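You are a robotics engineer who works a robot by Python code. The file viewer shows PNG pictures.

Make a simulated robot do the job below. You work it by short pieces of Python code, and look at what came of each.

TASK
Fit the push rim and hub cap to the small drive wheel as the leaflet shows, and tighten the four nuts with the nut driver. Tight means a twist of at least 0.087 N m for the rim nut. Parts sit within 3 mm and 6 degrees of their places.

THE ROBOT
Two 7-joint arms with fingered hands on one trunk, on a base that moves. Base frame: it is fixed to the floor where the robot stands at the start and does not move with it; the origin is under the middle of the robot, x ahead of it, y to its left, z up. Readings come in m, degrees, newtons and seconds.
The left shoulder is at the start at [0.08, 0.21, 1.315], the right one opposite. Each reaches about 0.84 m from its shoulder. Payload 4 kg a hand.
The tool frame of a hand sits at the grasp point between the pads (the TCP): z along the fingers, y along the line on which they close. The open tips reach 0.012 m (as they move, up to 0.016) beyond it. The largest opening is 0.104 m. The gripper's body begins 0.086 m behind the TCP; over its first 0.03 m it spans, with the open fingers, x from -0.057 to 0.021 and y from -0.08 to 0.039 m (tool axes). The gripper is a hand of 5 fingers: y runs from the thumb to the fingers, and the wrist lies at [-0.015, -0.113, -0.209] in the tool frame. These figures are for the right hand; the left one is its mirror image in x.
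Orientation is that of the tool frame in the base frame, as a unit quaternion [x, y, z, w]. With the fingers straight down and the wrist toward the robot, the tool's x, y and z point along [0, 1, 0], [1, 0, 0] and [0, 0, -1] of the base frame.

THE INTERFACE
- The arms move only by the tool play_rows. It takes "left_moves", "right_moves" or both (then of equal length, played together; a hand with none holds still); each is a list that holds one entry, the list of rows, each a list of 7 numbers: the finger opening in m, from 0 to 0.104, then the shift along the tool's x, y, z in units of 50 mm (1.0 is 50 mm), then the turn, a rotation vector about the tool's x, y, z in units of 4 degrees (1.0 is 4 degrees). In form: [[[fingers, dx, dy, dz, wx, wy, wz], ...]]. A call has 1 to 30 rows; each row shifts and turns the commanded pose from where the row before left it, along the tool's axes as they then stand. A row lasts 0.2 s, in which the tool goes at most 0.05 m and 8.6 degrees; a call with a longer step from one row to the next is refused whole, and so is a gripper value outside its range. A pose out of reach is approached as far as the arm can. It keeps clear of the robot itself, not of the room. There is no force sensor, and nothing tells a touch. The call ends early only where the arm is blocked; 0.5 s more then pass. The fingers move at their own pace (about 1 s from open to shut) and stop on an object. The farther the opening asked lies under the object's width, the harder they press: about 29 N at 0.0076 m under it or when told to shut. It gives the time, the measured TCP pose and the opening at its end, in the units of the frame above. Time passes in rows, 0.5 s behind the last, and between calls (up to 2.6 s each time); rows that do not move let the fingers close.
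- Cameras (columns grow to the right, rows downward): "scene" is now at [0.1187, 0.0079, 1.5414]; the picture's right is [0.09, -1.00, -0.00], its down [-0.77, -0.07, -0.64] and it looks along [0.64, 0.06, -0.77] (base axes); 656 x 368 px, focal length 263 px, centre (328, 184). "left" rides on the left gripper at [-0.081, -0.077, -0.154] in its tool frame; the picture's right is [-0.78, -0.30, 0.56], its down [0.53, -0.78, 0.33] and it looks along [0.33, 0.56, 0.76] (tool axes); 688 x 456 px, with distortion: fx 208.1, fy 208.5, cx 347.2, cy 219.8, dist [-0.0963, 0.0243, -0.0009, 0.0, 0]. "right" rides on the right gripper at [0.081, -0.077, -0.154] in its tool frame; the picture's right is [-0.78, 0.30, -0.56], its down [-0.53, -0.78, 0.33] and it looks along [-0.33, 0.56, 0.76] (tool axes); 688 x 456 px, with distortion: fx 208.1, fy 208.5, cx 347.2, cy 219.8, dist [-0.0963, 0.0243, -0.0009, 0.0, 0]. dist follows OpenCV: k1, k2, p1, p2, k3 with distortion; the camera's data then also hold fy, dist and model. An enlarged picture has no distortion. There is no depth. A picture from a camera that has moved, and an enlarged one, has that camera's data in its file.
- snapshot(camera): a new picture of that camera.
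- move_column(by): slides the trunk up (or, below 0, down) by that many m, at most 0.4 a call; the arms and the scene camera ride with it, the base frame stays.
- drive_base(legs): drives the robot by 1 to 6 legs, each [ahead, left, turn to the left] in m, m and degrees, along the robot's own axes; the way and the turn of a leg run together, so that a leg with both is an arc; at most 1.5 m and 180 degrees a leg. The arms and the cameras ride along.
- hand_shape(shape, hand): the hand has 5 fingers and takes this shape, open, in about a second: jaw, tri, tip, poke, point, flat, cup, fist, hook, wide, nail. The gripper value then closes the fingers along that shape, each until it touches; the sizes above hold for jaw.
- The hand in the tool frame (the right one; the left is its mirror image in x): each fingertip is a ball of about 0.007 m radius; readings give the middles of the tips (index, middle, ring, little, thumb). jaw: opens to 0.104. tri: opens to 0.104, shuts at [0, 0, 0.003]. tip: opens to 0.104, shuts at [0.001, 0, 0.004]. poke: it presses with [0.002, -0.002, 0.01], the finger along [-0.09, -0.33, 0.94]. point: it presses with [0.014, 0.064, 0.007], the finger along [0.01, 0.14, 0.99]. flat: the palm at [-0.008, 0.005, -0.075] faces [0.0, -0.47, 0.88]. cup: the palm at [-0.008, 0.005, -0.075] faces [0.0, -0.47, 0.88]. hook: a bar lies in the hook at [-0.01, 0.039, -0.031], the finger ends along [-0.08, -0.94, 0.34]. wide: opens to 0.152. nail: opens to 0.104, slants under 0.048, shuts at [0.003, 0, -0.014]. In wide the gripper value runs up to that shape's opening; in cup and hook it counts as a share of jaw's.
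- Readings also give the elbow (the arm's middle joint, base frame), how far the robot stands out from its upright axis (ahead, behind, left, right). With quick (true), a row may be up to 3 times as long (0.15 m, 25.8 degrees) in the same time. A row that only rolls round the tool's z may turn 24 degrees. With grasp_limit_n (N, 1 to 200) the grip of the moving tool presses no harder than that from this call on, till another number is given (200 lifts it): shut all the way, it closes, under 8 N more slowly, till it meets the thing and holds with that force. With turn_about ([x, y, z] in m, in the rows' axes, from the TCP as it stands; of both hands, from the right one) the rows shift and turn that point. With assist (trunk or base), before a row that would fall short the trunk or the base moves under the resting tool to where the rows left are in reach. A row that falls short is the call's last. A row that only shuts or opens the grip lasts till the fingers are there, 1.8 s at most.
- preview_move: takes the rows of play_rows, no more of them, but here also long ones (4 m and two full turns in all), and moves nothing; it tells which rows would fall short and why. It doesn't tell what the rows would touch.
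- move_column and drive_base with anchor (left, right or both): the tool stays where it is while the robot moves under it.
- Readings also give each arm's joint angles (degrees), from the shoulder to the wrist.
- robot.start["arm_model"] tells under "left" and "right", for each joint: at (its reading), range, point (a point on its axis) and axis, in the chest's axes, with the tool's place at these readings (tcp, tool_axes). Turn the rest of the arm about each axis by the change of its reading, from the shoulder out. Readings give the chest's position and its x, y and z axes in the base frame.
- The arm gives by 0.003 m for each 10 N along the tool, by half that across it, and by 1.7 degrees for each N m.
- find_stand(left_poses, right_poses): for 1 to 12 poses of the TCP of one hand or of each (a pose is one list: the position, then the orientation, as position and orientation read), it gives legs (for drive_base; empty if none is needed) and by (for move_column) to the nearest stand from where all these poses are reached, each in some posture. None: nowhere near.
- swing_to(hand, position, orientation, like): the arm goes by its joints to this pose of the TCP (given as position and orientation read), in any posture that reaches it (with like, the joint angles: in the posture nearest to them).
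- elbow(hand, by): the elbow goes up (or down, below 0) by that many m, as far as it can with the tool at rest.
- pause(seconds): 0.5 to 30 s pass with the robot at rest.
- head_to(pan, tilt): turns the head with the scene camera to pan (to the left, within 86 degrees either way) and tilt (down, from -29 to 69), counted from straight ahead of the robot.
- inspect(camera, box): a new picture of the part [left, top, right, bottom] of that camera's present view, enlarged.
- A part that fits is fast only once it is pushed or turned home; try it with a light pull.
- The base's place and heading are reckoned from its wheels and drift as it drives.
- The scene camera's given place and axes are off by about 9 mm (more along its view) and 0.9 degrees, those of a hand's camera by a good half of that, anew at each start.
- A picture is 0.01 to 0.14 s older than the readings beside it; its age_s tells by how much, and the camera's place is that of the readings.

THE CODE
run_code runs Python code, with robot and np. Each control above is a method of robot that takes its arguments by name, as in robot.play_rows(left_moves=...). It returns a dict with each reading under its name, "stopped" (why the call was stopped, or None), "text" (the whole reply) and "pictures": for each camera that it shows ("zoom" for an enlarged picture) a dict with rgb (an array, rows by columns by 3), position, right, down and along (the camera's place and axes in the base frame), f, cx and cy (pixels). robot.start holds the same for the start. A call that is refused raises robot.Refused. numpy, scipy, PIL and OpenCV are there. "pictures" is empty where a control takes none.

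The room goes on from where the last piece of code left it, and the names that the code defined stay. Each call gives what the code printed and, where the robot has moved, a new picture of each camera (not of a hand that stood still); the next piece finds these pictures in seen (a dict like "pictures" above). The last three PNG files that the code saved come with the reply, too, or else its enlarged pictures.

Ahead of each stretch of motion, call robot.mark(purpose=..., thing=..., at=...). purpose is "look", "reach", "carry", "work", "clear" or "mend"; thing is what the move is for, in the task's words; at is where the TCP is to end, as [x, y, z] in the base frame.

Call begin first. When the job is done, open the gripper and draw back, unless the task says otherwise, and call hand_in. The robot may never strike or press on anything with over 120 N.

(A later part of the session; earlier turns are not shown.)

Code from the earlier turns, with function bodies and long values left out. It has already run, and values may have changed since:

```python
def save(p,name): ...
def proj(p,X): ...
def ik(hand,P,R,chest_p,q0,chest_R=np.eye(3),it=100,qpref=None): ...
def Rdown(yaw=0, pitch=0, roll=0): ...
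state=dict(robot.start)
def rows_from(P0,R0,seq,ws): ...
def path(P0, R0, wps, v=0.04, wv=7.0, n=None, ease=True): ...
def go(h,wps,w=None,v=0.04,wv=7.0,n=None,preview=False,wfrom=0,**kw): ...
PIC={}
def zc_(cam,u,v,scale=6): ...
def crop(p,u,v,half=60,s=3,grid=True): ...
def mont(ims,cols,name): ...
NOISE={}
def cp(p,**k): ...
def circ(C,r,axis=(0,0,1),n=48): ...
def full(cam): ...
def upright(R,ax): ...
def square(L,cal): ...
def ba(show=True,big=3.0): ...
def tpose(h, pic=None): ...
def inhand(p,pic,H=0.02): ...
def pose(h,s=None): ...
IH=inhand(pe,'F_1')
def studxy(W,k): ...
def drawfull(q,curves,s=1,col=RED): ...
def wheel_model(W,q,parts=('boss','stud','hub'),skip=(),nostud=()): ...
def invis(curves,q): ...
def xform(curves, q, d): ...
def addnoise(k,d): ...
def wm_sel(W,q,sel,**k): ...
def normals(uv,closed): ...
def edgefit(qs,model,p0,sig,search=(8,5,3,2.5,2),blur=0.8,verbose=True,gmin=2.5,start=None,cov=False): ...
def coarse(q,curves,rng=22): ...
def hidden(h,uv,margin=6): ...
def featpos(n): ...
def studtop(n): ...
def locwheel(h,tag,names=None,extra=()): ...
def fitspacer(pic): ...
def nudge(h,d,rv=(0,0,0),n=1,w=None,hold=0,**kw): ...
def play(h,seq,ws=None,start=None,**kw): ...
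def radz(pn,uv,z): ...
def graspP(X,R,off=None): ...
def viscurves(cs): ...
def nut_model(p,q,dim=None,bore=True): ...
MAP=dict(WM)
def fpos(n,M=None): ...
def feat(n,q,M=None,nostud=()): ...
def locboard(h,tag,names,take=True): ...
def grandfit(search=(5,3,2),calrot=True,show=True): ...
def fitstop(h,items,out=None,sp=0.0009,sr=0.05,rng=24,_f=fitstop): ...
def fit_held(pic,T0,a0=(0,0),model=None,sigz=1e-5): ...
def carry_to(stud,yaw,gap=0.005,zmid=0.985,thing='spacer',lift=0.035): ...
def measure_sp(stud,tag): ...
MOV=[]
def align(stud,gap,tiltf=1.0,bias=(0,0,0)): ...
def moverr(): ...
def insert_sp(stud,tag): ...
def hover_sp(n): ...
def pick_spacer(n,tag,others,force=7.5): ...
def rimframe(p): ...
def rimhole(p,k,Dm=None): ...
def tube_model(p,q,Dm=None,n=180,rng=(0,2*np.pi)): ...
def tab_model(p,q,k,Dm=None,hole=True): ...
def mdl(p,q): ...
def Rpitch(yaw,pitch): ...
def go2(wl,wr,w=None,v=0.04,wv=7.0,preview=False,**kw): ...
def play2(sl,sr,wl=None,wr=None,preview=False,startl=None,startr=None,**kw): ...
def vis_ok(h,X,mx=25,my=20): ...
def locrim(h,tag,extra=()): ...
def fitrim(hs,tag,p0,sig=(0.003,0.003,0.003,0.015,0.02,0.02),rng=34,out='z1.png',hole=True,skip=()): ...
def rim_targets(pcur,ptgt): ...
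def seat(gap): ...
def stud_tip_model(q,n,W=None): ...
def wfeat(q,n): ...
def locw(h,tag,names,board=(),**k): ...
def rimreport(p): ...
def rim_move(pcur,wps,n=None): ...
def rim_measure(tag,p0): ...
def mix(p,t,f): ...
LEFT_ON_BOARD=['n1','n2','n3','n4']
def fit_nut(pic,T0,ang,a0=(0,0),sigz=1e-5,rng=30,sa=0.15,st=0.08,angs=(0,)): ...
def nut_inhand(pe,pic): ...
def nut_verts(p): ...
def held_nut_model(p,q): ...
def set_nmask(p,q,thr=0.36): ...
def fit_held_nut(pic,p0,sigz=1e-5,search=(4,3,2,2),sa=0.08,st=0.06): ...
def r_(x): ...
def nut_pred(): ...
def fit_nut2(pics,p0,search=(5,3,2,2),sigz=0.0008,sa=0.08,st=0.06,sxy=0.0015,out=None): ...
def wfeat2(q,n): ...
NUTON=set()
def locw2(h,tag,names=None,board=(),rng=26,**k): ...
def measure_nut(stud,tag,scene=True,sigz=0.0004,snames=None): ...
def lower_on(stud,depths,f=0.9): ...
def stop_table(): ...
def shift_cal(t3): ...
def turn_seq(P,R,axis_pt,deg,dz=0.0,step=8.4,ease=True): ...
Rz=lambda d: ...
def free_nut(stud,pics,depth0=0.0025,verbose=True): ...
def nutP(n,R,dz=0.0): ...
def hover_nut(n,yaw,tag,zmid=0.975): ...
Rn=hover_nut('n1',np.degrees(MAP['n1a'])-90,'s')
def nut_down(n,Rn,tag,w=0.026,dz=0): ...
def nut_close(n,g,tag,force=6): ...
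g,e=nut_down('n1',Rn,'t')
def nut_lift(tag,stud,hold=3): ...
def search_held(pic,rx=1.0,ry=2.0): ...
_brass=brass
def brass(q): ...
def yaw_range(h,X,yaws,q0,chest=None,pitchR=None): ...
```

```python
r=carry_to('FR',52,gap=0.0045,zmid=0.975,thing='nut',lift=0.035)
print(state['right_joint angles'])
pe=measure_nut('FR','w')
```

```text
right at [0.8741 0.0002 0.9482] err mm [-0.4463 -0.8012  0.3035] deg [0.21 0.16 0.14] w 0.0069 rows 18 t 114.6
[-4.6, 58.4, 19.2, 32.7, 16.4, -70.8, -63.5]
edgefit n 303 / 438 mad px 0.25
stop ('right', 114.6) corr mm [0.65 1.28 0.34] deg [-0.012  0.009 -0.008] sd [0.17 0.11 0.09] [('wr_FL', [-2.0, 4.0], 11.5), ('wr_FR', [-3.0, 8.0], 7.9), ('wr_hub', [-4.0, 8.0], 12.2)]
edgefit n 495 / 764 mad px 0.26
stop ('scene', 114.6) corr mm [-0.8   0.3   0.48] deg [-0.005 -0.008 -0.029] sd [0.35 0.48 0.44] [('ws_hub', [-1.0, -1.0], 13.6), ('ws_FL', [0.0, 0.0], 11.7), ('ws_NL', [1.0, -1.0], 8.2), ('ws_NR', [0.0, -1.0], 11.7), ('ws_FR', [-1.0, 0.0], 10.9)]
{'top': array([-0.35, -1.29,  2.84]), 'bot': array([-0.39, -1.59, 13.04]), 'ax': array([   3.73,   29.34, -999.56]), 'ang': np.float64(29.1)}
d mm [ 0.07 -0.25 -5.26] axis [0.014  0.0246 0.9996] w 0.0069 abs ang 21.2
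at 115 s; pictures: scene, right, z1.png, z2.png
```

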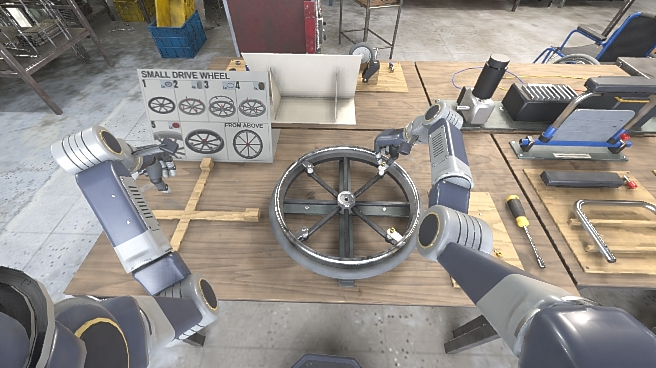

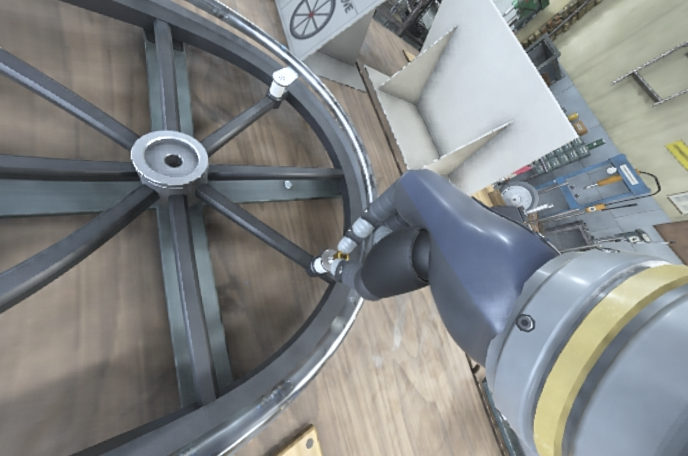

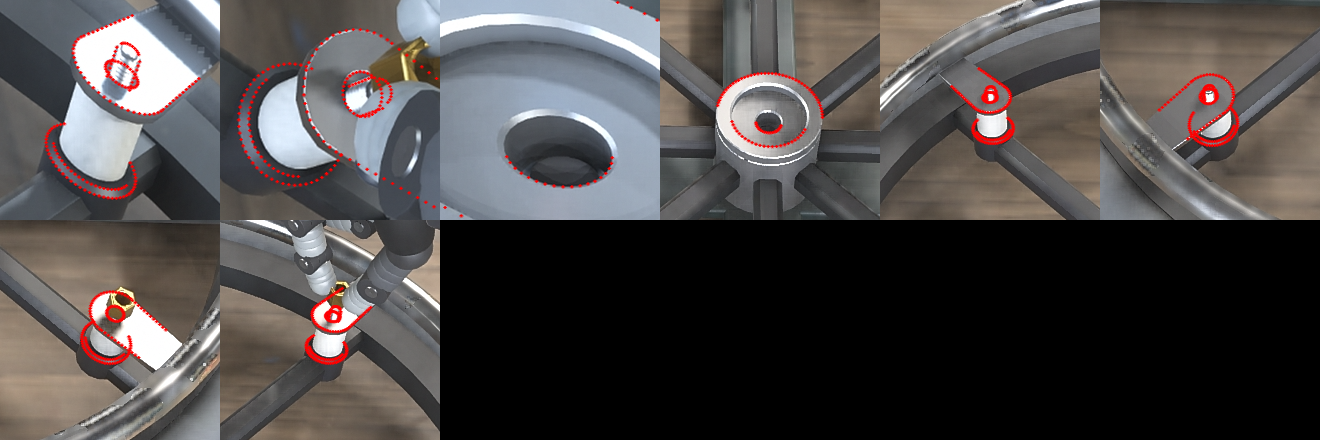

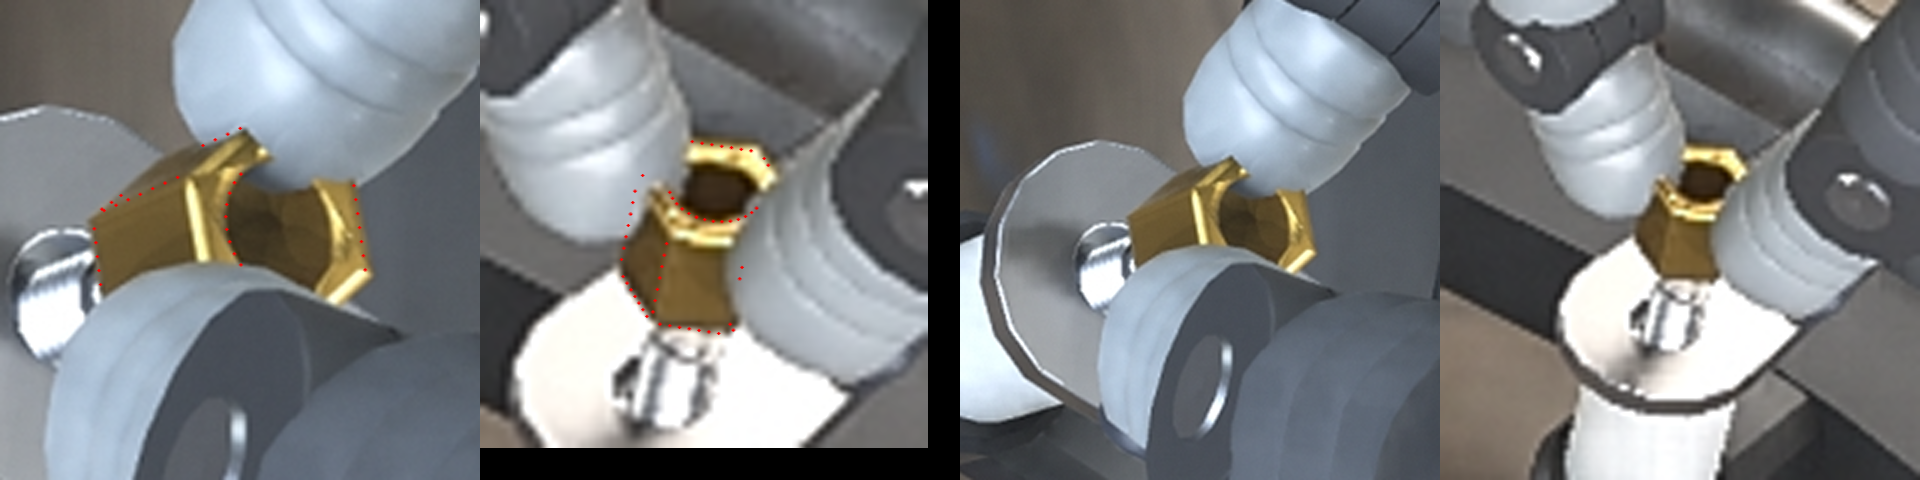

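```python
def set_nut(stud,tag,scene=True):
    align(stud,0.0012,tiltf=0.7)
    pe=measure_nut(stud,tag+'a',scene=scene);moverr()
    P,R=pose('right');d=studtop(stud)-(P+R@IH['bot'])
    if np.linalg.norm(d[:2])>0.002 or d[2]>0.0008:print('not lowering');return
    lower_on(stud,[0.0005,0.0022,0.004],f=0.9 if np.linalg.norm(d[:2])>0.0004 else 0.5)
    pe=measure_nut(stud,tag+'b',scene=scene,sigz=0.001);moverr()
set_nut('FR','x')
```

```text
edgefit n 308 / 438 mad px 0.25
stop ('right', 115.3) corr mm [-0.85  1.71  0.96] deg [-0.002  0.036 -0.008] sd [0.17 0.11 0.08] [('xar_FL', [4.0, 10.0], 11.2), ('xar_FR', [5.0, 10.0], 7.9), ('xar_hub', [11.0, 15.0], 11.6)]
edgefit n 481 / 764 mad px 0.26
stop ('scene', 115.3) corr mm [-0.69  0.26  0.54] deg [-0.003 -0.001 -0.031] sd [0.36 0.48 0.44] [('xas_hub', [-1.0, 0.0], 13.6), ('xas_FL', [0.0, 0.0], 11.1), ('xas_NL', [1.0, -1.0], 8.1), ('xas_NR', [0.0, -1.0], 11.7), ('xas_FR', [-1.0, 0.0], 10.1)]
{'top': array([-0.3 , -1.34,  2.78]), 'bot': array([-0.34, -1.84, 12.97]), 'ax': array([   4.01,   49.69, -998.76]), 'ang': np.float64(29.1)}
d mm [ 0.55  0.48 -1.68] axis [0.0197 0.0231 0.9995] w 0.0069 abs ang 21.2
asked [-0.1 -0.5 -4. ] err [-0.31 -0.31  0.41] [ 0.03  0.18 -0.07]
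edgefit n 296 / 438 mad px 0.26
stop ('right', 116.4) corr mm [-0.04  1.61  1.1 ] deg [ 0.085  0.017 -0.082] sd [0.17 0.1  0.08] [('xbr_FL', [-1.0, 11.0], 11.3), ('xbr_FR', [0.0, 11.0], 7.5), ('xbr_hub', [1.0, 17.0], 11.9)]
edgefit n 489 / 764 mad px 0.26
stop ('scene', 116.4) corr mm [-0.55  0.27  0.33] deg [-0.004 -0.001 -0.027] sd [0.36 0.48 0.44] [('xbs_hub', [-1.0, 0.0], 13.7), ('xbs_FL', [0.0, 0.0], 11.3), ('xbs_NL', [1.0, -1.0], 7.9), ('xbs_NR', [0.0, -1.0], 11.7), ('xbs_FR', [-1.0, 0.0], 9.9)]
{'top': array([-0.4 , -1.54,  2.31]), 'bot': array([-0.23, -1.79, 12.5 ]), 'ax': array([ -16.33,   24.8 , -999.56]), 'ang': np.float64(28.9)}
d mm [-0.11 -0.01  2.62] axis [ 0.0187 -0.0085  0.9998] w 0.0069 abs ang 20.9
asked [ 0.5  0.4 -5.7] err [ 0.19 -0.04  0.91] [-0.03 -0.1  -0.01]
at 116 s; pictures: scene, right, z1.png, z2.png
```

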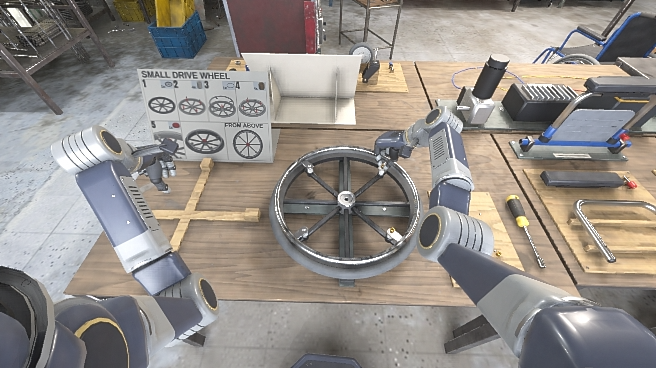

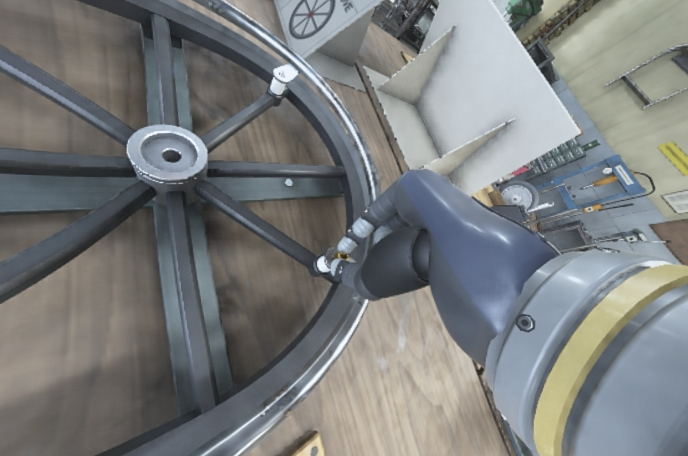

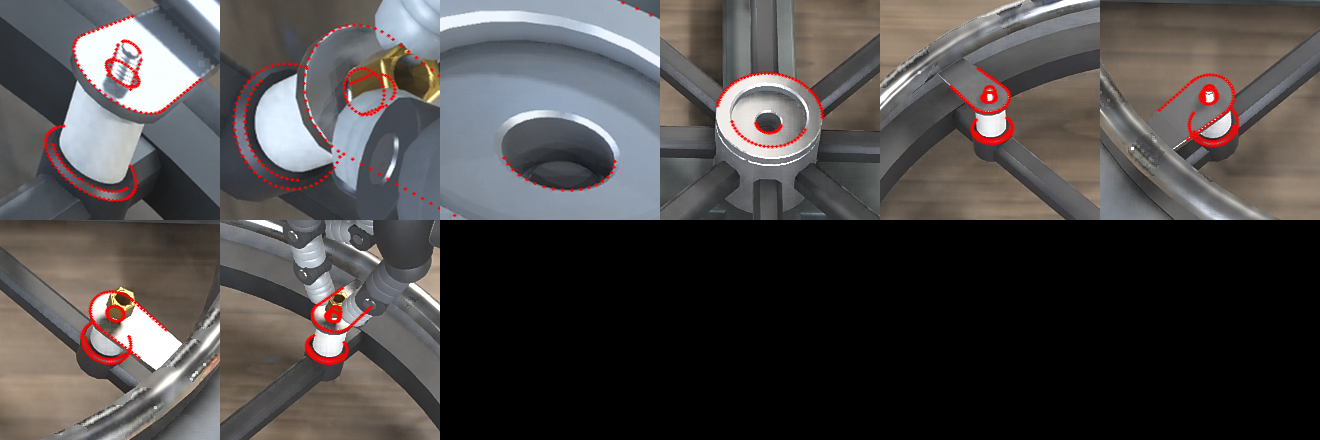

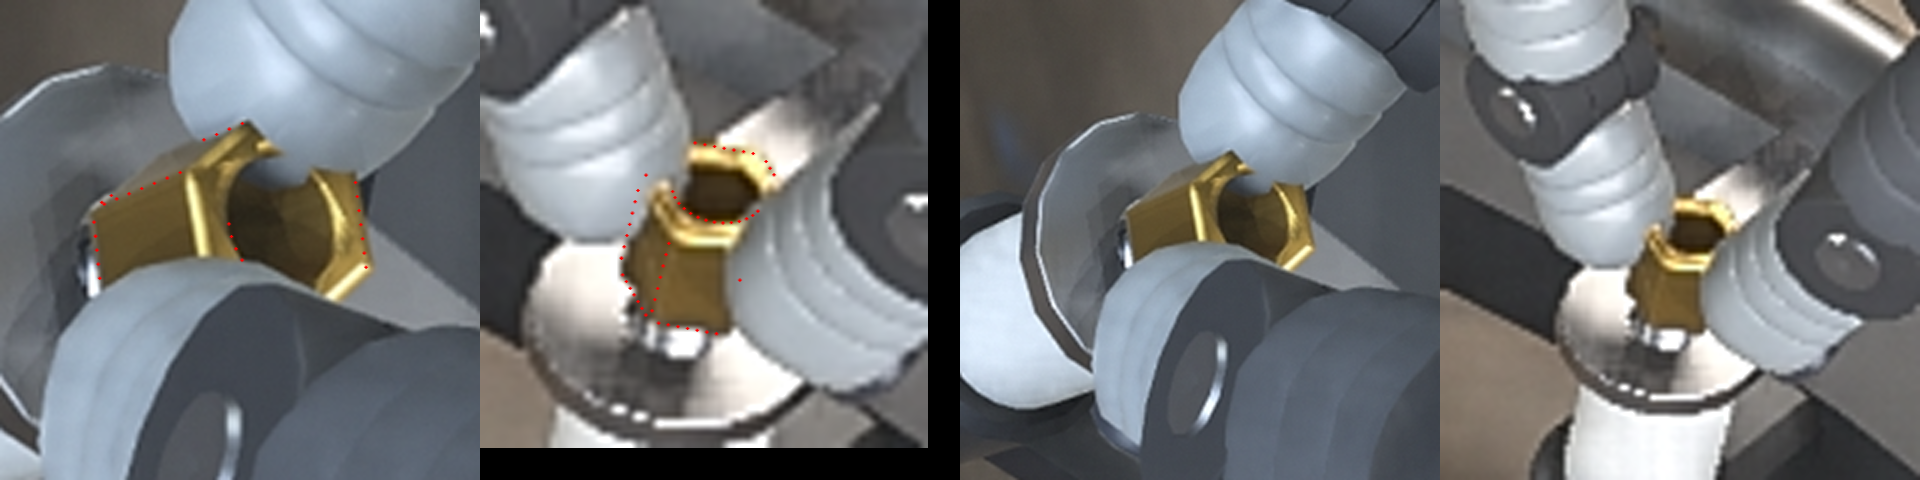

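```python
def start_nut(stud,deg,tag,dz=-0.0006):
    P,R=pose('right');seq=turn_seq(P,R,studtop(stud),deg,dz=dz)
    r=robot.preview_move(right_moves=[rows_from(P,R,seq,[0]*len(seq))]);print(r['text'].split('\n')[0])
    if 'every row is in reach' not in r['text']:return False
    robot.mark(purpose='work',thing='nut',at=seq[-1][0].tolist())
    Pe,Re=seq[-1];seq2=seq+[(Pe+[0,0,0.002],Re),(Pe+[0,0,0.004],Re)]
    play('right',seq2);MOV.append(dict(P0=P,R0=R,P1=seq2[-1][0],R1=Re));print(state['right_joint angles'])
    pe=measure_nut(stud,tag,scene=False,sigz=0.0015);moverr();return True
def release_nut(stud,tag,back=24):
    P,R=pose('right');robot.mark(purpose='clear',thing='nut',at=(P+[0,0,0.03]).tolist())
    play('right',[(P+[0,0,-0.001],R),(P+[0,0,0.008],R),(P+[0,0,0.02],Rz(back/3)@R),(P+[0,0,0.028],Rz(2*back/3)@R),(P+[0,0,0.032],Rz(back)@R)],ws=[0.022]*5)
    NUTON.add(stud);i1=locw2('right',tag,board=['bNL']);p,ims=free_nut(stud,[f'{tag}r_{stud}']);mont(i1,6,'z1.png');mont(ims,1,'z3.png');return p
start_nut('FR',-102,'y')
```

```text
every row is in reach
[-23.8, 57.3, 20.2, 33.2, -51.8, -72.4, 68.8]
edgefit n 120 / 200 mad px 0.56
stop ('right', 119.9) corr mm [0.37 0.69 1.28] deg [ 0.005  0.011 -0.013] sd [0.15 0.2  0.36] [('yr_FR', [2.0, 2.0], 7.7), ('yr_bNL', [-3.0, -3.0], 12.1)]
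{'top': array([-0.45, -1.75,  2.46]), 'bot': array([-0.28, -2.13, 12.66]), 'ax': array([ -15.98,   37.27, -999.18]), 'ang': np.float64(32.0)}
d mm [ 0.2  -0.52  1.7 ] axis [-0.0041 -0.0294  0.9996] w 0.0066 abs ang 42.3
asked [ 0.2 -2.5  3.4] err [ 0.07  0.36 -2.32] [ 0.2  -0.02  0.23]
at 120 s; pictures: scene, right, z1.png, z2.png
```

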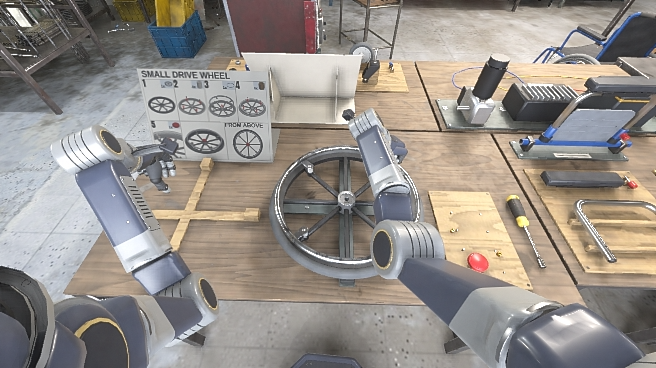

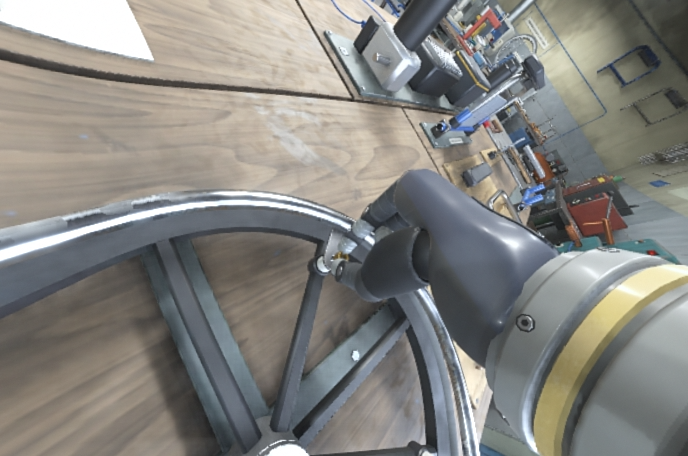

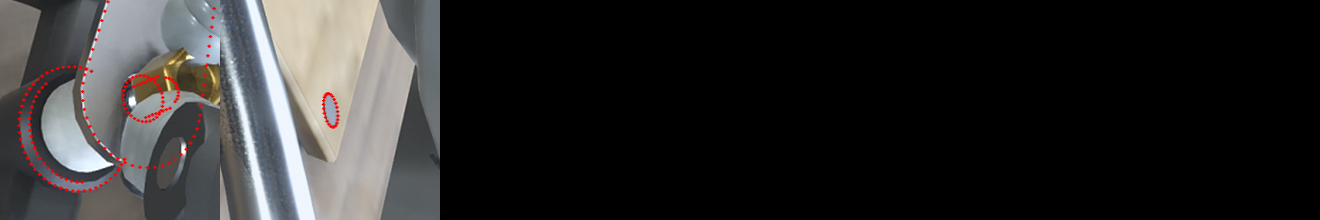

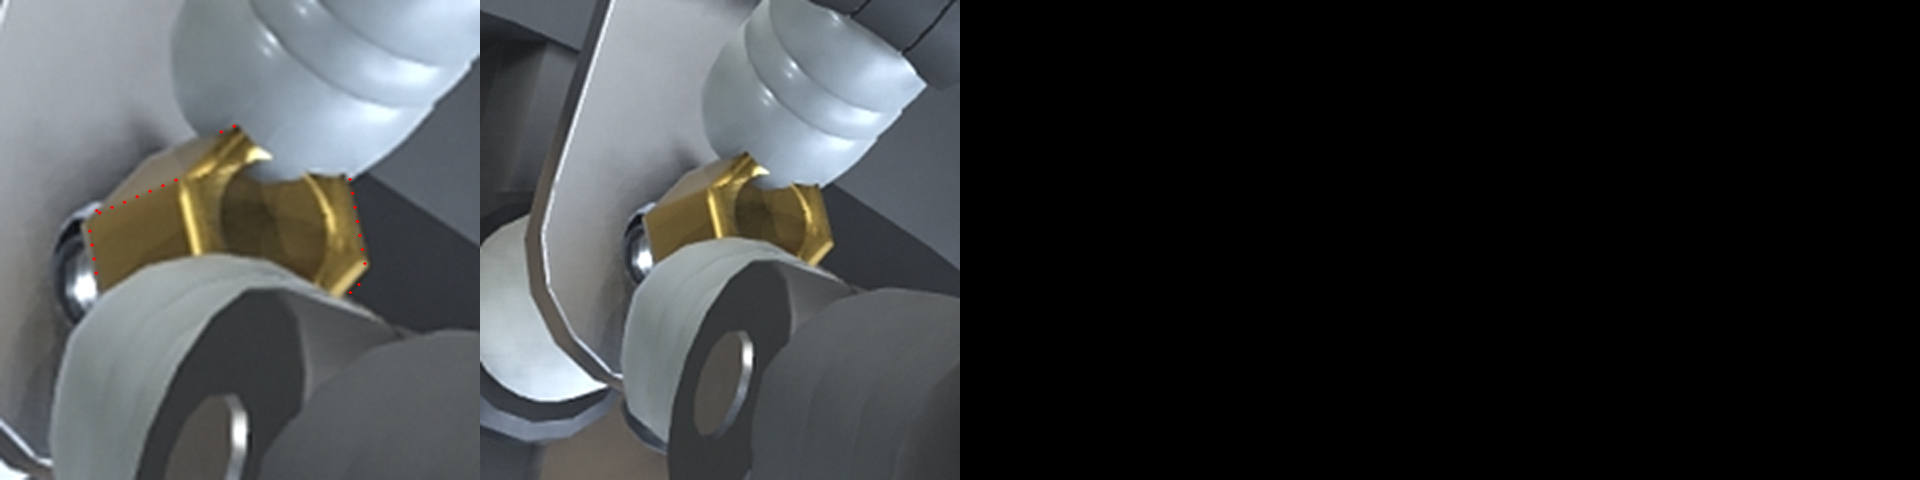

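```python
p=release_nut('FR','z')
Rn=hover_nut('n3',np.degrees(MAP['n3a'])-90,'aa')
i2=locw2('scene','aa',['hub','FL','NL','NR','FR']);p,ims=free_nut('FR',['aas_FR']);mont(ims,1,'z2.png')
```

```text
edgefit n 111 / 150 mad px 0.46
stop ('right', 122.3) corr mm [-0.37  0.96  0.6 ] deg [ 0.023 -0.005 -0.005] sd [0.22 0.32 0.6 ] [('zr_FR', [4.0, -1.0], 11.8)]
FR depth mm 2.43 ang 47.6 off [-0.13 -0.01] tilt [0.001 0.   ] score 13.0
right at [ 0.6375 -0.3167  0.8947] err mm [-0.3771 -2.1159  0.5851] deg [0.24 0.06 0.26] w 0.026 rows 13 t 125.4
edgefit n 175 / 304 mad px 0.55
stop ('right', 125.4) corr mm [0.24 0.78 0.3 ] deg [-0.004 -0.062 -0.056] sd [0.12 0.16 0.12] [('aa_n2', [8.0, -3.0], 10.7), ('aa_n3', [4.0, -2.0], 11.8), ('aa_bFR', [2.0, 4.0], 13.4)]
[-0.0725 -1.2966 22.8465] [-12.5, 16.8, 42.6, 89.7, -35.1, -73.5, 40.9]
edgefit n 486 / 738 mad px 0.27
stop ('scene', 125.4) corr mm [-0.61  0.3   0.36] deg [-0.001  0.003 -0.031] sd [0.36 0.48 0.44] [('aas_hub', [0.0, 0.0], 13.4), ('aas_FL', [0.0, 0.0], 11.3), ('aas_NL', [1.0, -1.0], 8.2), ('aas_NR', [0.0, -1.0], 11.6), ('aas_FR', [0.0, 0.0], 11.6)]
FR depth mm 2.79 ang 50.1 off [ 0.   -0.01] tilt [ 0. -0.] score 12.9
at 125 s; pictures: scene, right, z3.png, z1.png, z2.png
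```

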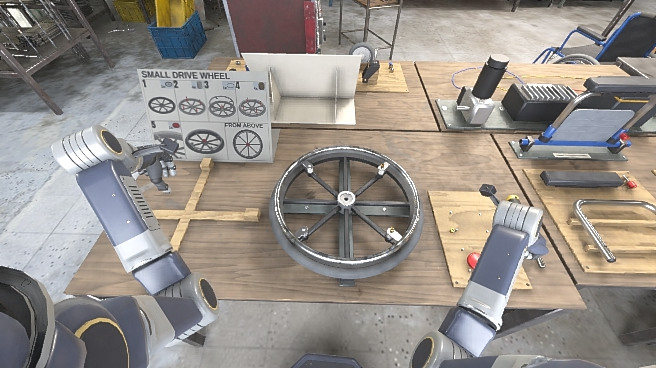

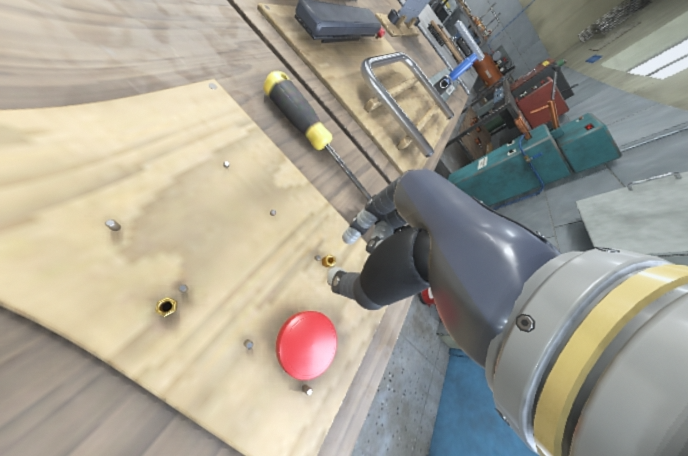

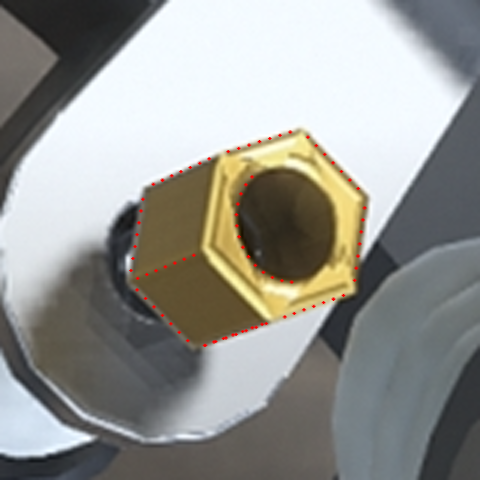

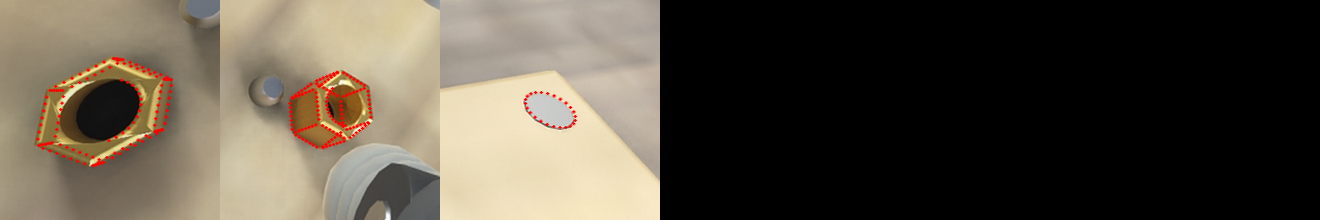

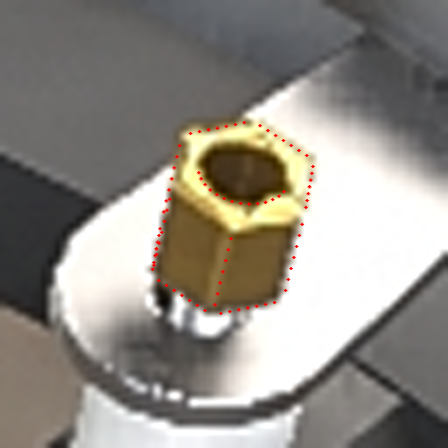

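```python
PIC['aa_drv']=zc_('right',305,115,4);PIC['aa_drv2']=zc_('right',345,170,6);PIC['aa_cap']=zc_('right',306,346,5);PIC['aa_full']=dict(full('right'))
NOISE.setdefault(('scene',10.5),np.zeros(6))
qs=[cp(n) for n in['s_bFR','t_bFR','aa_bFR','Cs_1']]
p=edgefit(qs,lambda p,q:[(circ(np.r_[p,MAP['zB']+0.0002],MAP['rscr'],n=24),True,np.ones(24,bool))],fpos('bFR')[:2],[0.002,0.002],search=(6,4,2));print((p-fpos('bFR')[:2])*1000);MAP['bFRx'],MAP['bFRy']=p
ims=locboard('right','aa',['n2','n3','bFR'],take=False)
def nut_close(n,g,tag,force=6):
    P,R=pose('right');e=g-P
    Pd=P+e*[0.8,0.8,0.8 if e[2]<0 else 0] if (np.linalg.norm(e[:2])>0.0009 or e[2]<-0.0008) else P
    play('right',[(Pd,R)]*5,ws=[0.026]+[0.0]*4,grasp_limit_n=force);LEFT_ON_BOARD.remove(n)
    print(state['right_width'],state['right_fingertips'][0],state['right_fingertips'][4])
    ims=locboard('right',tag,[m for m in LEFT_ON_BOARD+['bFL','bNL','bNR','bFR'] if vis_ok('right',fpos(m))]);PIC[tag+'_1']=zc_('right',340,255)
    nut_inhand(np.r_[fpos(n),MAP[n+'a'],0,0],tag+'_1');q=cp(tag+'_1')
    pe,im=search_held(tag+'_1',1.5,2.5);nut_inhand(pe,tag+'_1');print('moved',(pe[:3]-fpos(n))*1000)
    uv=proj(q,pe[:3]-[0,0,0.004]);mont([im,crop(q,uv[0],uv[1],80,4,False)],2,'z3.png')
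g,e=nut_down('n3',Rn,'ab')
if np.linalg.norm(e[:2])<0.0025:nut_close('n3',g,'ac')
```

```text
edgefit n 95 / 96 mad px 0.43
[-0.6147  0.7614]
edgefit n 178 / 304 mad px 0.49
stop ('right', 125.4) corr mm [0.28 0.73 0.01] deg [ 0.004 -0.022 -0.028] sd [0.11 0.16 0.12] [('aa_n2', [8.0, -3.0], 10.7), ('aa_n3', [4.0, -2.0], 11.8), ('aa_bFR', [4.0, 1.0], 13.6)]
edgefit n 182 / 304 mad px 0.5
stop ('right', 126.3) corr mm [-0.37  0.85  0.44] deg [0.02  0.063 0.018] sd [0.09 0.14 0.11] [('ab_n2', [7.0, -12.0], 11.0), ('ab_n3', [0.0, -6.0], 10.9), ('ab_bFR', [3.0, -2.0], 13.7)]
err [-0.2221 -0.1403  0.3272] nut top in tool [ 0.0598 -0.0804  2.8251]
0.0091 [0.0015, 0.0085, 0.0042] [0.0002, -0.0127, 0.0014]
edgefit n 104 / 164 mad px 0.51
stop ('right', 127.8) corr mm [-0.46  0.86  0.25] deg [0.006 0.008 0.008] sd [0.12 0.14 0.2 ] [('ac_n2', [7.0, -11.0], 11.3), ('ac_bFR', [3.0, -2.0], 13.3)]
{'top': array([ 0.25, -0.19,  2.41]), 'bot': array([ 0.26, -0.27, 12.61]), 'ax': array([  -0.74,    7.09, -999.97]), 'ang': np.float64(29.8)}
edgefit n 42 / 140 mad px 0.3
edgefit n 42 / 140 mad px 0.31
{'top': array([ 0.56, -1.74,  2.41]), 'bot': array([ 0.72, -1.91, 12.61]), 'ax': array([ -15.01,   17.45, -999.74]), 'ang': np.float64(30.1)}
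moved [-0.2037  1.5599 -0.011 ]
at 128 s; pictures: scene, right, z1.png, z2.png, z3.png
```

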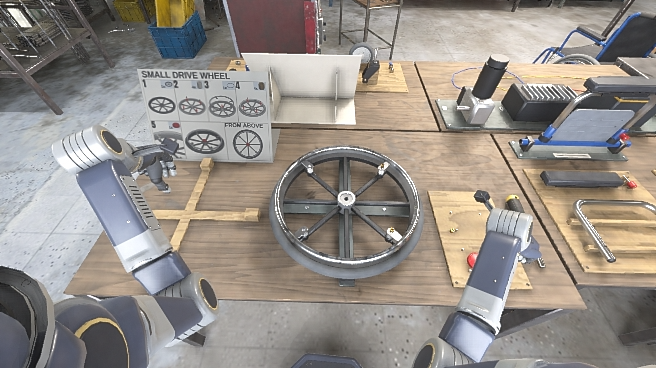

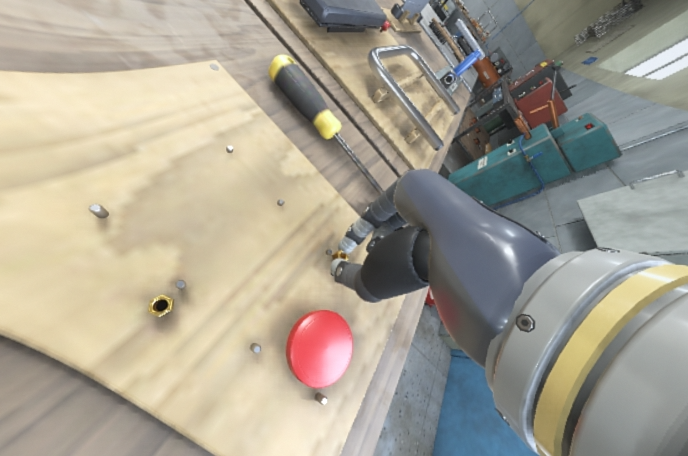

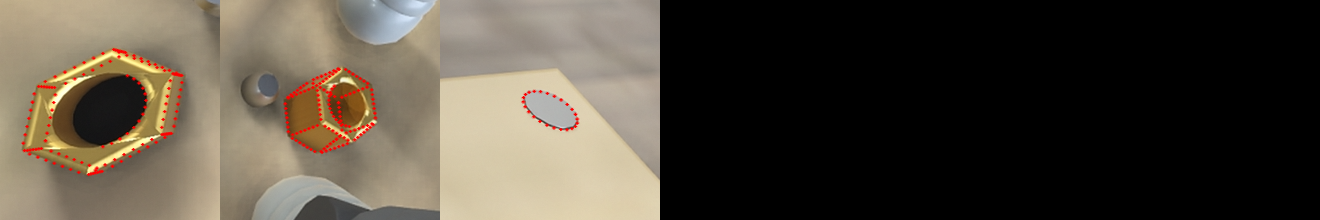

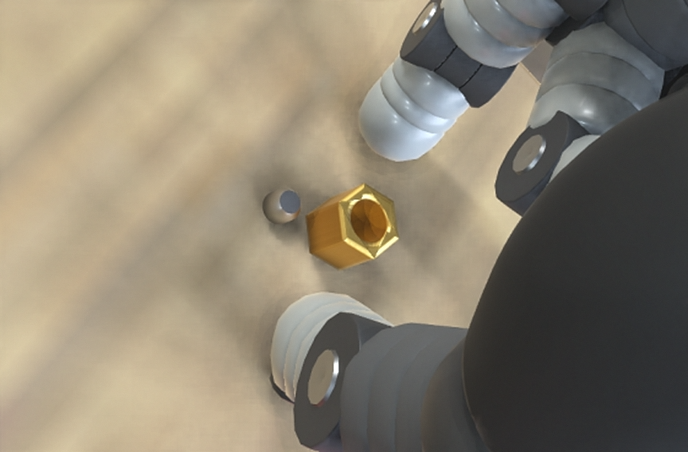

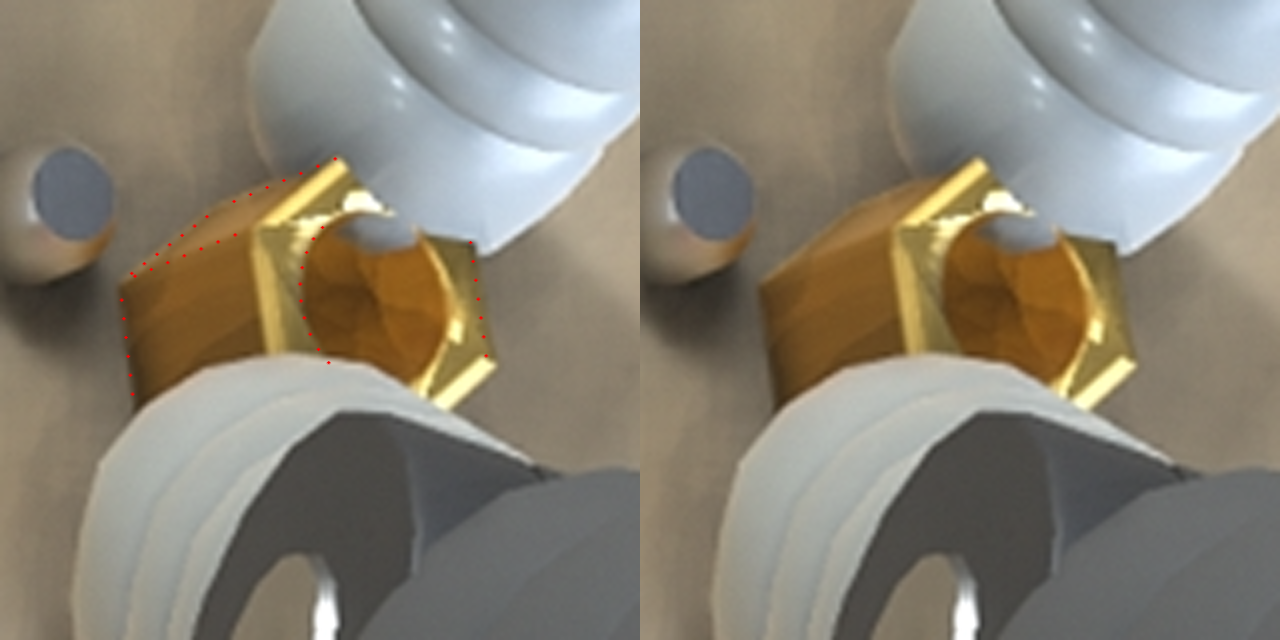

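```python
def carry_nut(stud,yaw,gap=0.0045,zmid=0.98,lift=0.03):
    P,R=pose('right');Rt=upright(Rdown(yaw),IH['ax']);Pt=studtop(stud)+[0,0,gap]-Rt@IH['bot']
    y0=np.degrees(np.arctan2(R[1,1],R[0,1]))
    robot.mark(purpose='carry',thing='nut',at=(Pt-[0,0,0.007]).tolist())
    wps=[(P+[0,0,lift],R),(np.r_[P[:2]*0.65+Pt[:2]*0.35,zmid],Rdown(y0+(yaw-y0)*0.35)),(np.r_[P[:2]*0.1+Pt[:2]*0.9,zmid-0.005],Rdown(y0+(yaw-y0)*0.88)),(Pt+[0,0,0.012],Rt),(Pt,Rt)]
    r=go('right',wps,v=0.038,wv=8,preview=True)
    if 'every row is in reach' in r['text']:return go('right',wps,v=0.038,wv=8)
r=carry_nut('NL',92)
print(state['right_joint angles'])
pe=measure_nut('NL','ad',snames=['hub','FL','NL','FR'])
```

```text
every row is in reach
right fingertips at the last pose, as now bent (base frame): [[0.634, 0.223, 0.945], [0.643, 0.21, 0.998], [0.66, 0.208, 1.006], [0.671, 0.207, 1.012], [0.635, 0.203, 0.946]]
right at [0.6342 0.2145 0.9477] err mm [ 2.0731 -2.2233  0.3337] deg [ 0.29  0.2  -0.17] w 0.0059 rows 23 t 132.8
[-33.0, 32.0, 10.3, 75.3, 29.5, -90.2, -63.9]
edgefit n 175 / 262 mad px 0.47
stop ('right', 132.8) corr mm [0.4  2.37 0.84] deg [ 0.03   0.034 -0.026] sd [0.15 0.2  0.17] [('adr_NL', [-9.0, 12.0], 9.5), ('adr_hub', [-5.0, 16.0], 10.9)]
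edgefit n 325 / 588 mad px 0.4
stop ('scene', 132.8) corr mm [-0.42  0.12  0.44] deg [-0.004  0.007 -0.014] sd [0.42 0.5  0.57] [('ads_hub', [-1.0, 0.0], 4.4), ('ads_FL', [0.0, 0.0], 11.3), ('ads_NL', [0.0, 0.0], 7.9), ('ads_FR', [3.0, -2.0], 9.7)]
{'top': array([ 0.89, -1.97,  2.34]), 'bot': array([ 1.09, -2.47, 12.53]), 'ax': array([ -19.39,   48.83, -998.62]), 'ang': np.float64(30.0)}
d mm [-2.01  0.3  -5.73] axis [0.0074 0.0259 0.9996] w 0.0059 abs ang 1.8
at 133 s; pictures: scene, right, z1.png, z2.png
```

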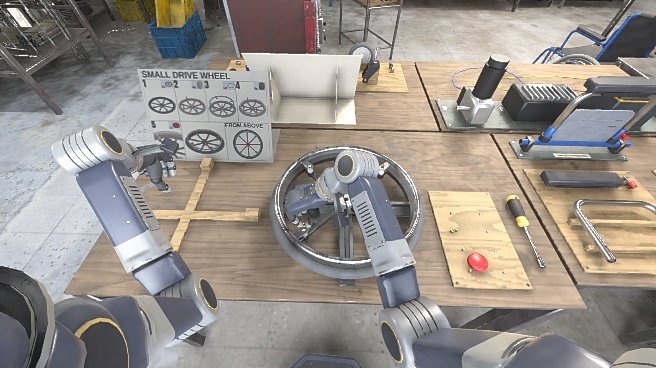

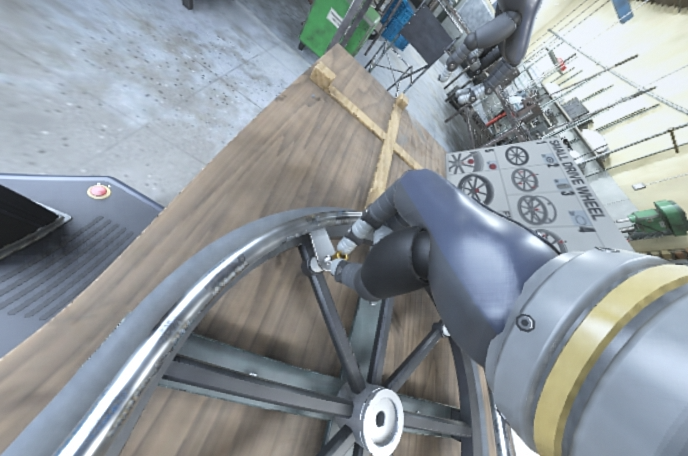

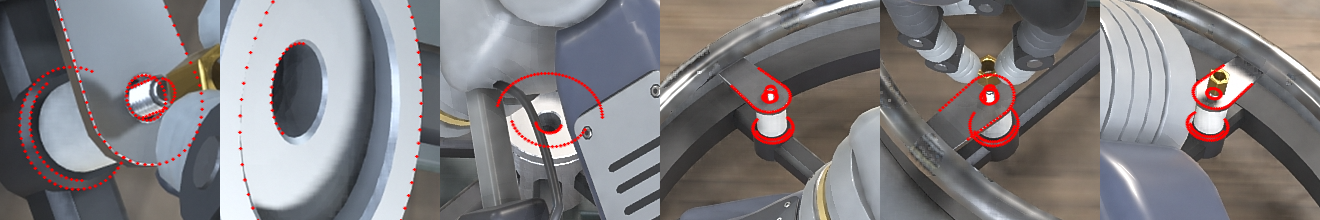

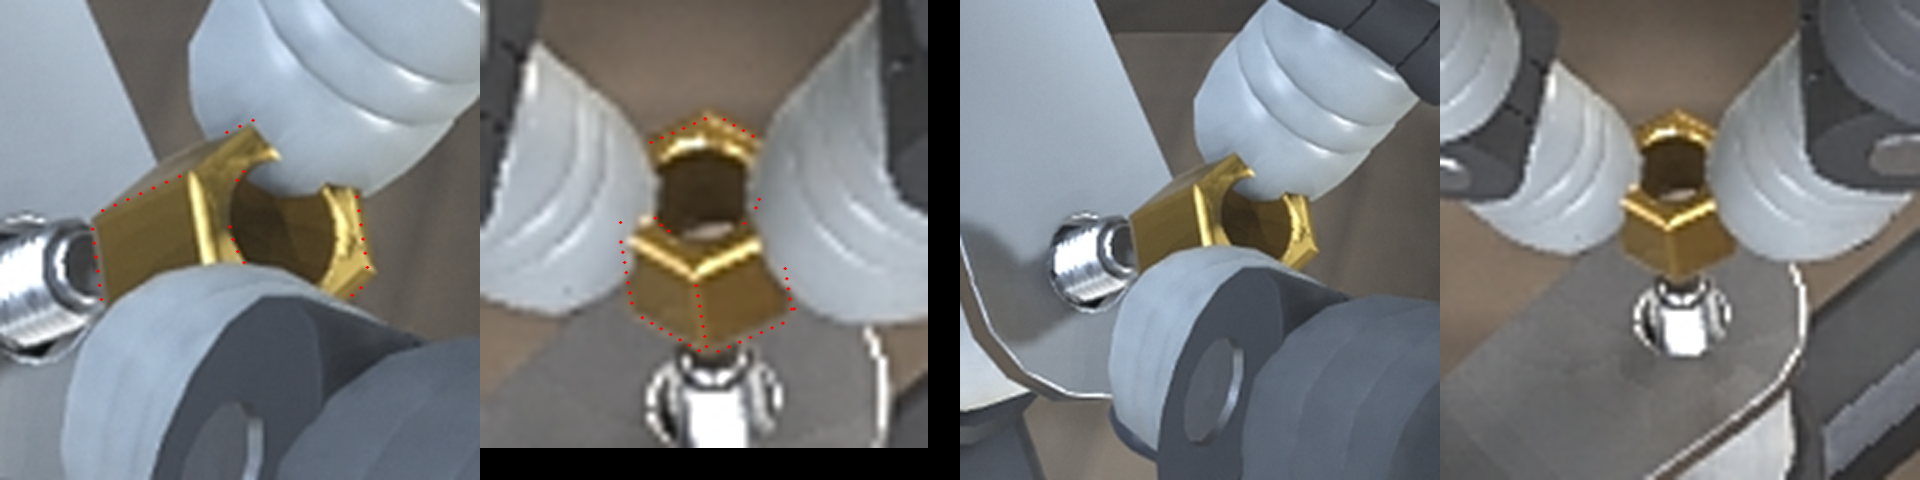

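```python
def set_nut(stud,tag,scene=True,snames=None):
    align(stud,0.0014,tiltf=0.7)
    pe=measure_nut(stud,tag+'a',scene=scene,snames=snames);moverr()
    P,R=pose('right');d=studtop(stud)-(P+R@IH['bot'])
    if np.linalg.norm(d[:2])>0.002 or d[2]>0.0008:print('not lowering');return
    lower_on(stud,[0.0005,0.0022,0.004],f=0.9 if np.linalg.norm(d[:2])>0.0004 else 0.5)
    pe=measure_nut(stud,tag+'b',scene=scene,sigz=0.001,snames=snames);moverr()
set_nut('NL','ae',snames=['FL','NL','FR'])
```

```text
edgefit n 160 / 262 mad px 0.46
stop ('right', 133.6) corr mm [-0.61  1.47 -1.52] deg [ 0.035  0.083 -0.042] sd [0.15 0.21 0.18] [('aear_NL', [4.0, 8.0], 8.2), ('aear_hub', [11.0, 15.0], 9.9)]
edgefit n 248 / 502 mad px 0.35
stop ('scene', 133.6) corr mm [-0.55  0.06  0.34] deg [ 0.001  0.003 -0.015] sd [0.44 0.51 0.62] [('aeas_FL', [0.0, 0.0], 11.2), ('aeas_NL', [1.0, -1.0], 6.7), ('aeas_FR', [-4.0, 0.0], 6.4)]
{'top': array([ 0.88, -1.99,  2.3 ]), 'bot': array([ 0.94, -2.39, 12.49]), 'ax': array([  -6.09,   39.06, -999.22]), 'ang': np.float64(29.6)}
d mm [-0.63 -0.01 -1.72] axis [-0.0129 -0.0015  0.9999] w 0.0059 abs ang 1.3
asked [-2.1  0.1 -4.3] err [ 0.47 -0.07  0.28] [-0.05 -0.12 -0.13]
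edgefit n 161 / 262 mad px 0.48
stop ('right', 134.6) corr mm [-0.85  2.08 -0.53] deg [ 0.036  0.054 -0.018] sd [0.15 0.2  0.18] [('aebr_NL', [1.0, 13.0], 7.5), ('aebr_hub', [6.0, 19.0], 9.6)]
edgefit n 256 / 502 mad px 0.35
stop ('scene', 134.6) corr mm [-0.51  0.25  0.35] deg [ 0.007  0.005 -0.022] sd [0.43 0.51 0.61] [('aebs_FL', [0.0, 0.0], 11.4), ('aebs_NL', [1.0, -1.0], 6.4), ('aebs_FR', [4.0, -3.0], 7.1)]
{'top': array([ 1.53, -2.26,  1.57]), 'bot': array([ 1.66, -2.7 , 11.76]), 'ax': array([ -12.95,   43.32, -998.98]), 'ang': np.float64(34.8)}
d mm [ 0.52 -0.    2.11] axis [-0.0077  0.0009  1.    ] w 0.0056 abs ang 6.5
asked [-0.6 -0.  -5.7] err [0.12 0.34 1.2 ] [ 0.11 -0.08  0.02]
at 135 s; pictures: scene, right, z1.png, z2.png
```

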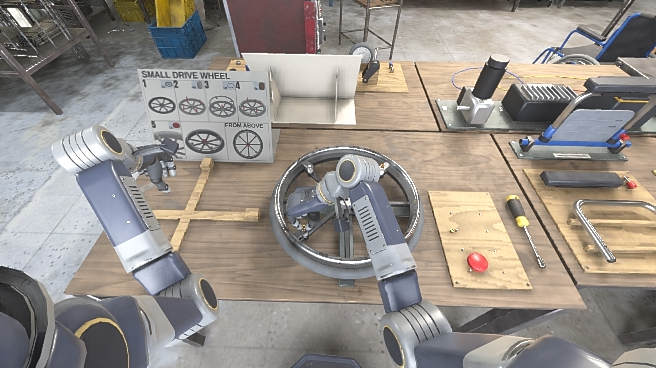

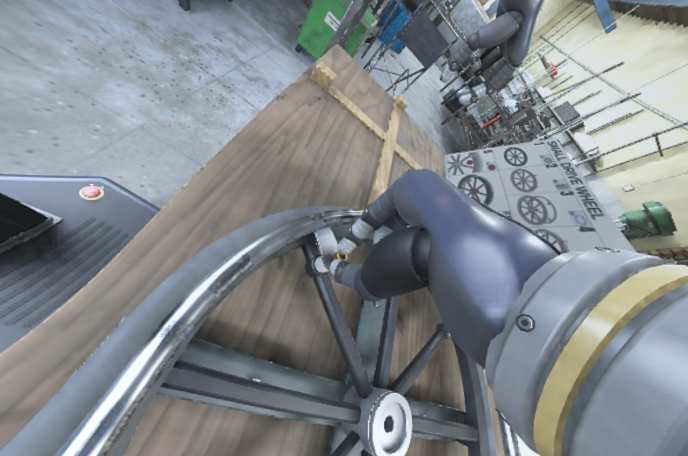

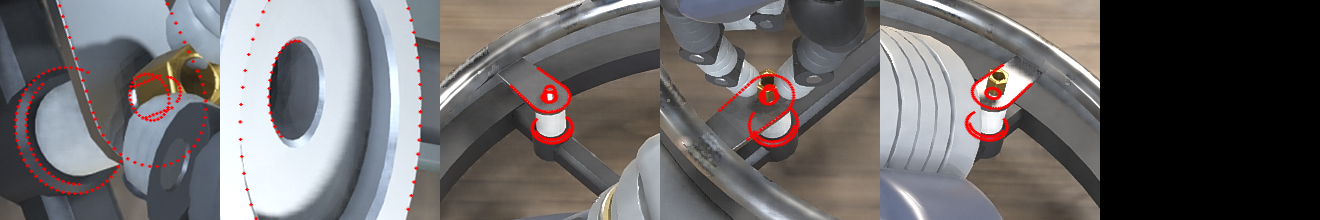

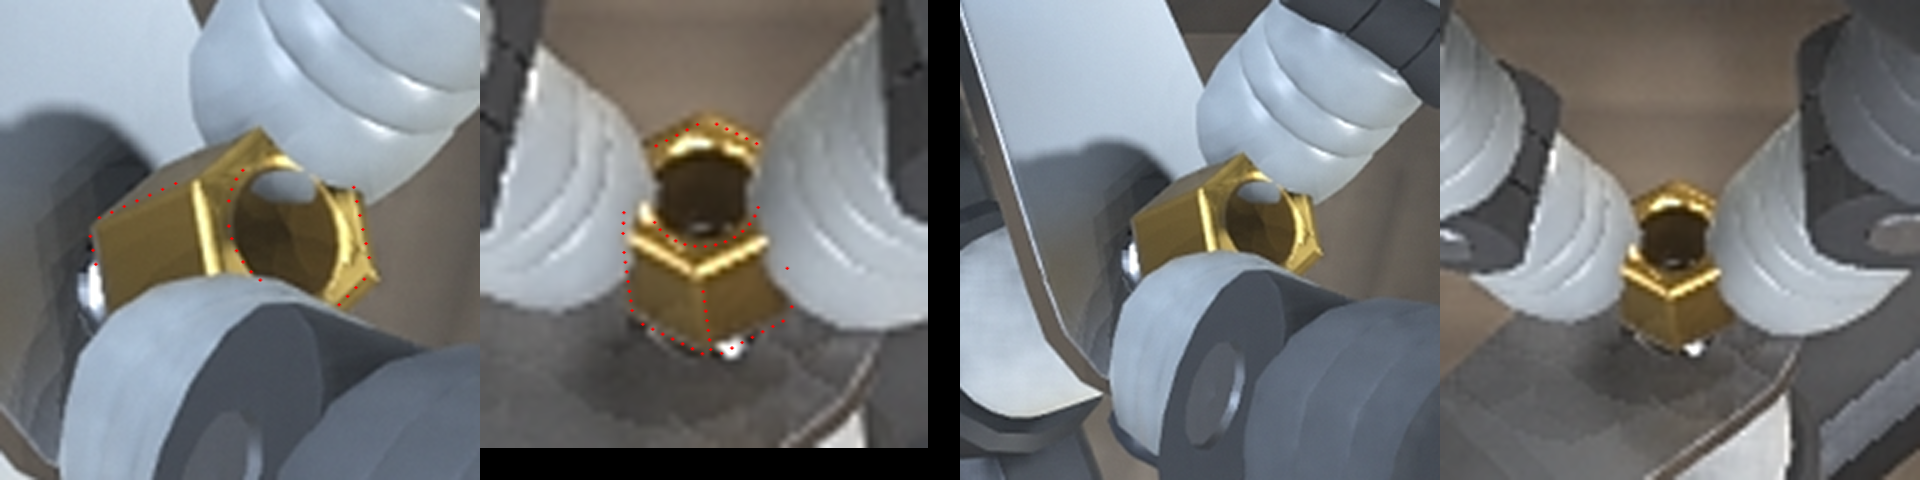

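```python
start_nut('NL',-138,'af')
```

```text
every row is in reach
[-63.8, 40.6, 16.7, 61.0, -51.2, -102.5, 86.9]
edgefit n 384 / 612 mad px 0.29
stop ('right', 138.9) corr mm [ 1.4   1.1  -0.35] deg [-0.055 -0.069 -0.093] sd [0.14 0.11 0.14] [('afr_FL', [4.0, 6.0], 11.5), ('afr_NL', [9.0, 6.0], 5.9), ('afr_FR', [1.0, 3.0], 10.4), ('afr_hub', [3.0, 5.0], 11.1), ('afr_bFL', [-17.0, 2.0], 5.5)]
{'top': array([ 1.65, -2.35,  2.  ]), 'bot': array([ 2.1 , -2.93, 12.17]), 'ax': array([ -44.36,   56.83, -997.4 ]), 'ang': np.float64(38.5)}
d mm [-0.52 -0.86  1.65] axis [-0.0025 -0.0203  0.9998] w 0.0064 abs ang 52.1
asked [ 0.1 -4.5  3.4] err [ 0.02  0.14 -2.5 ] [-0.39  0.26 -0.18]
at 139 s; pictures: scene, right, z1.png, z2.png
```

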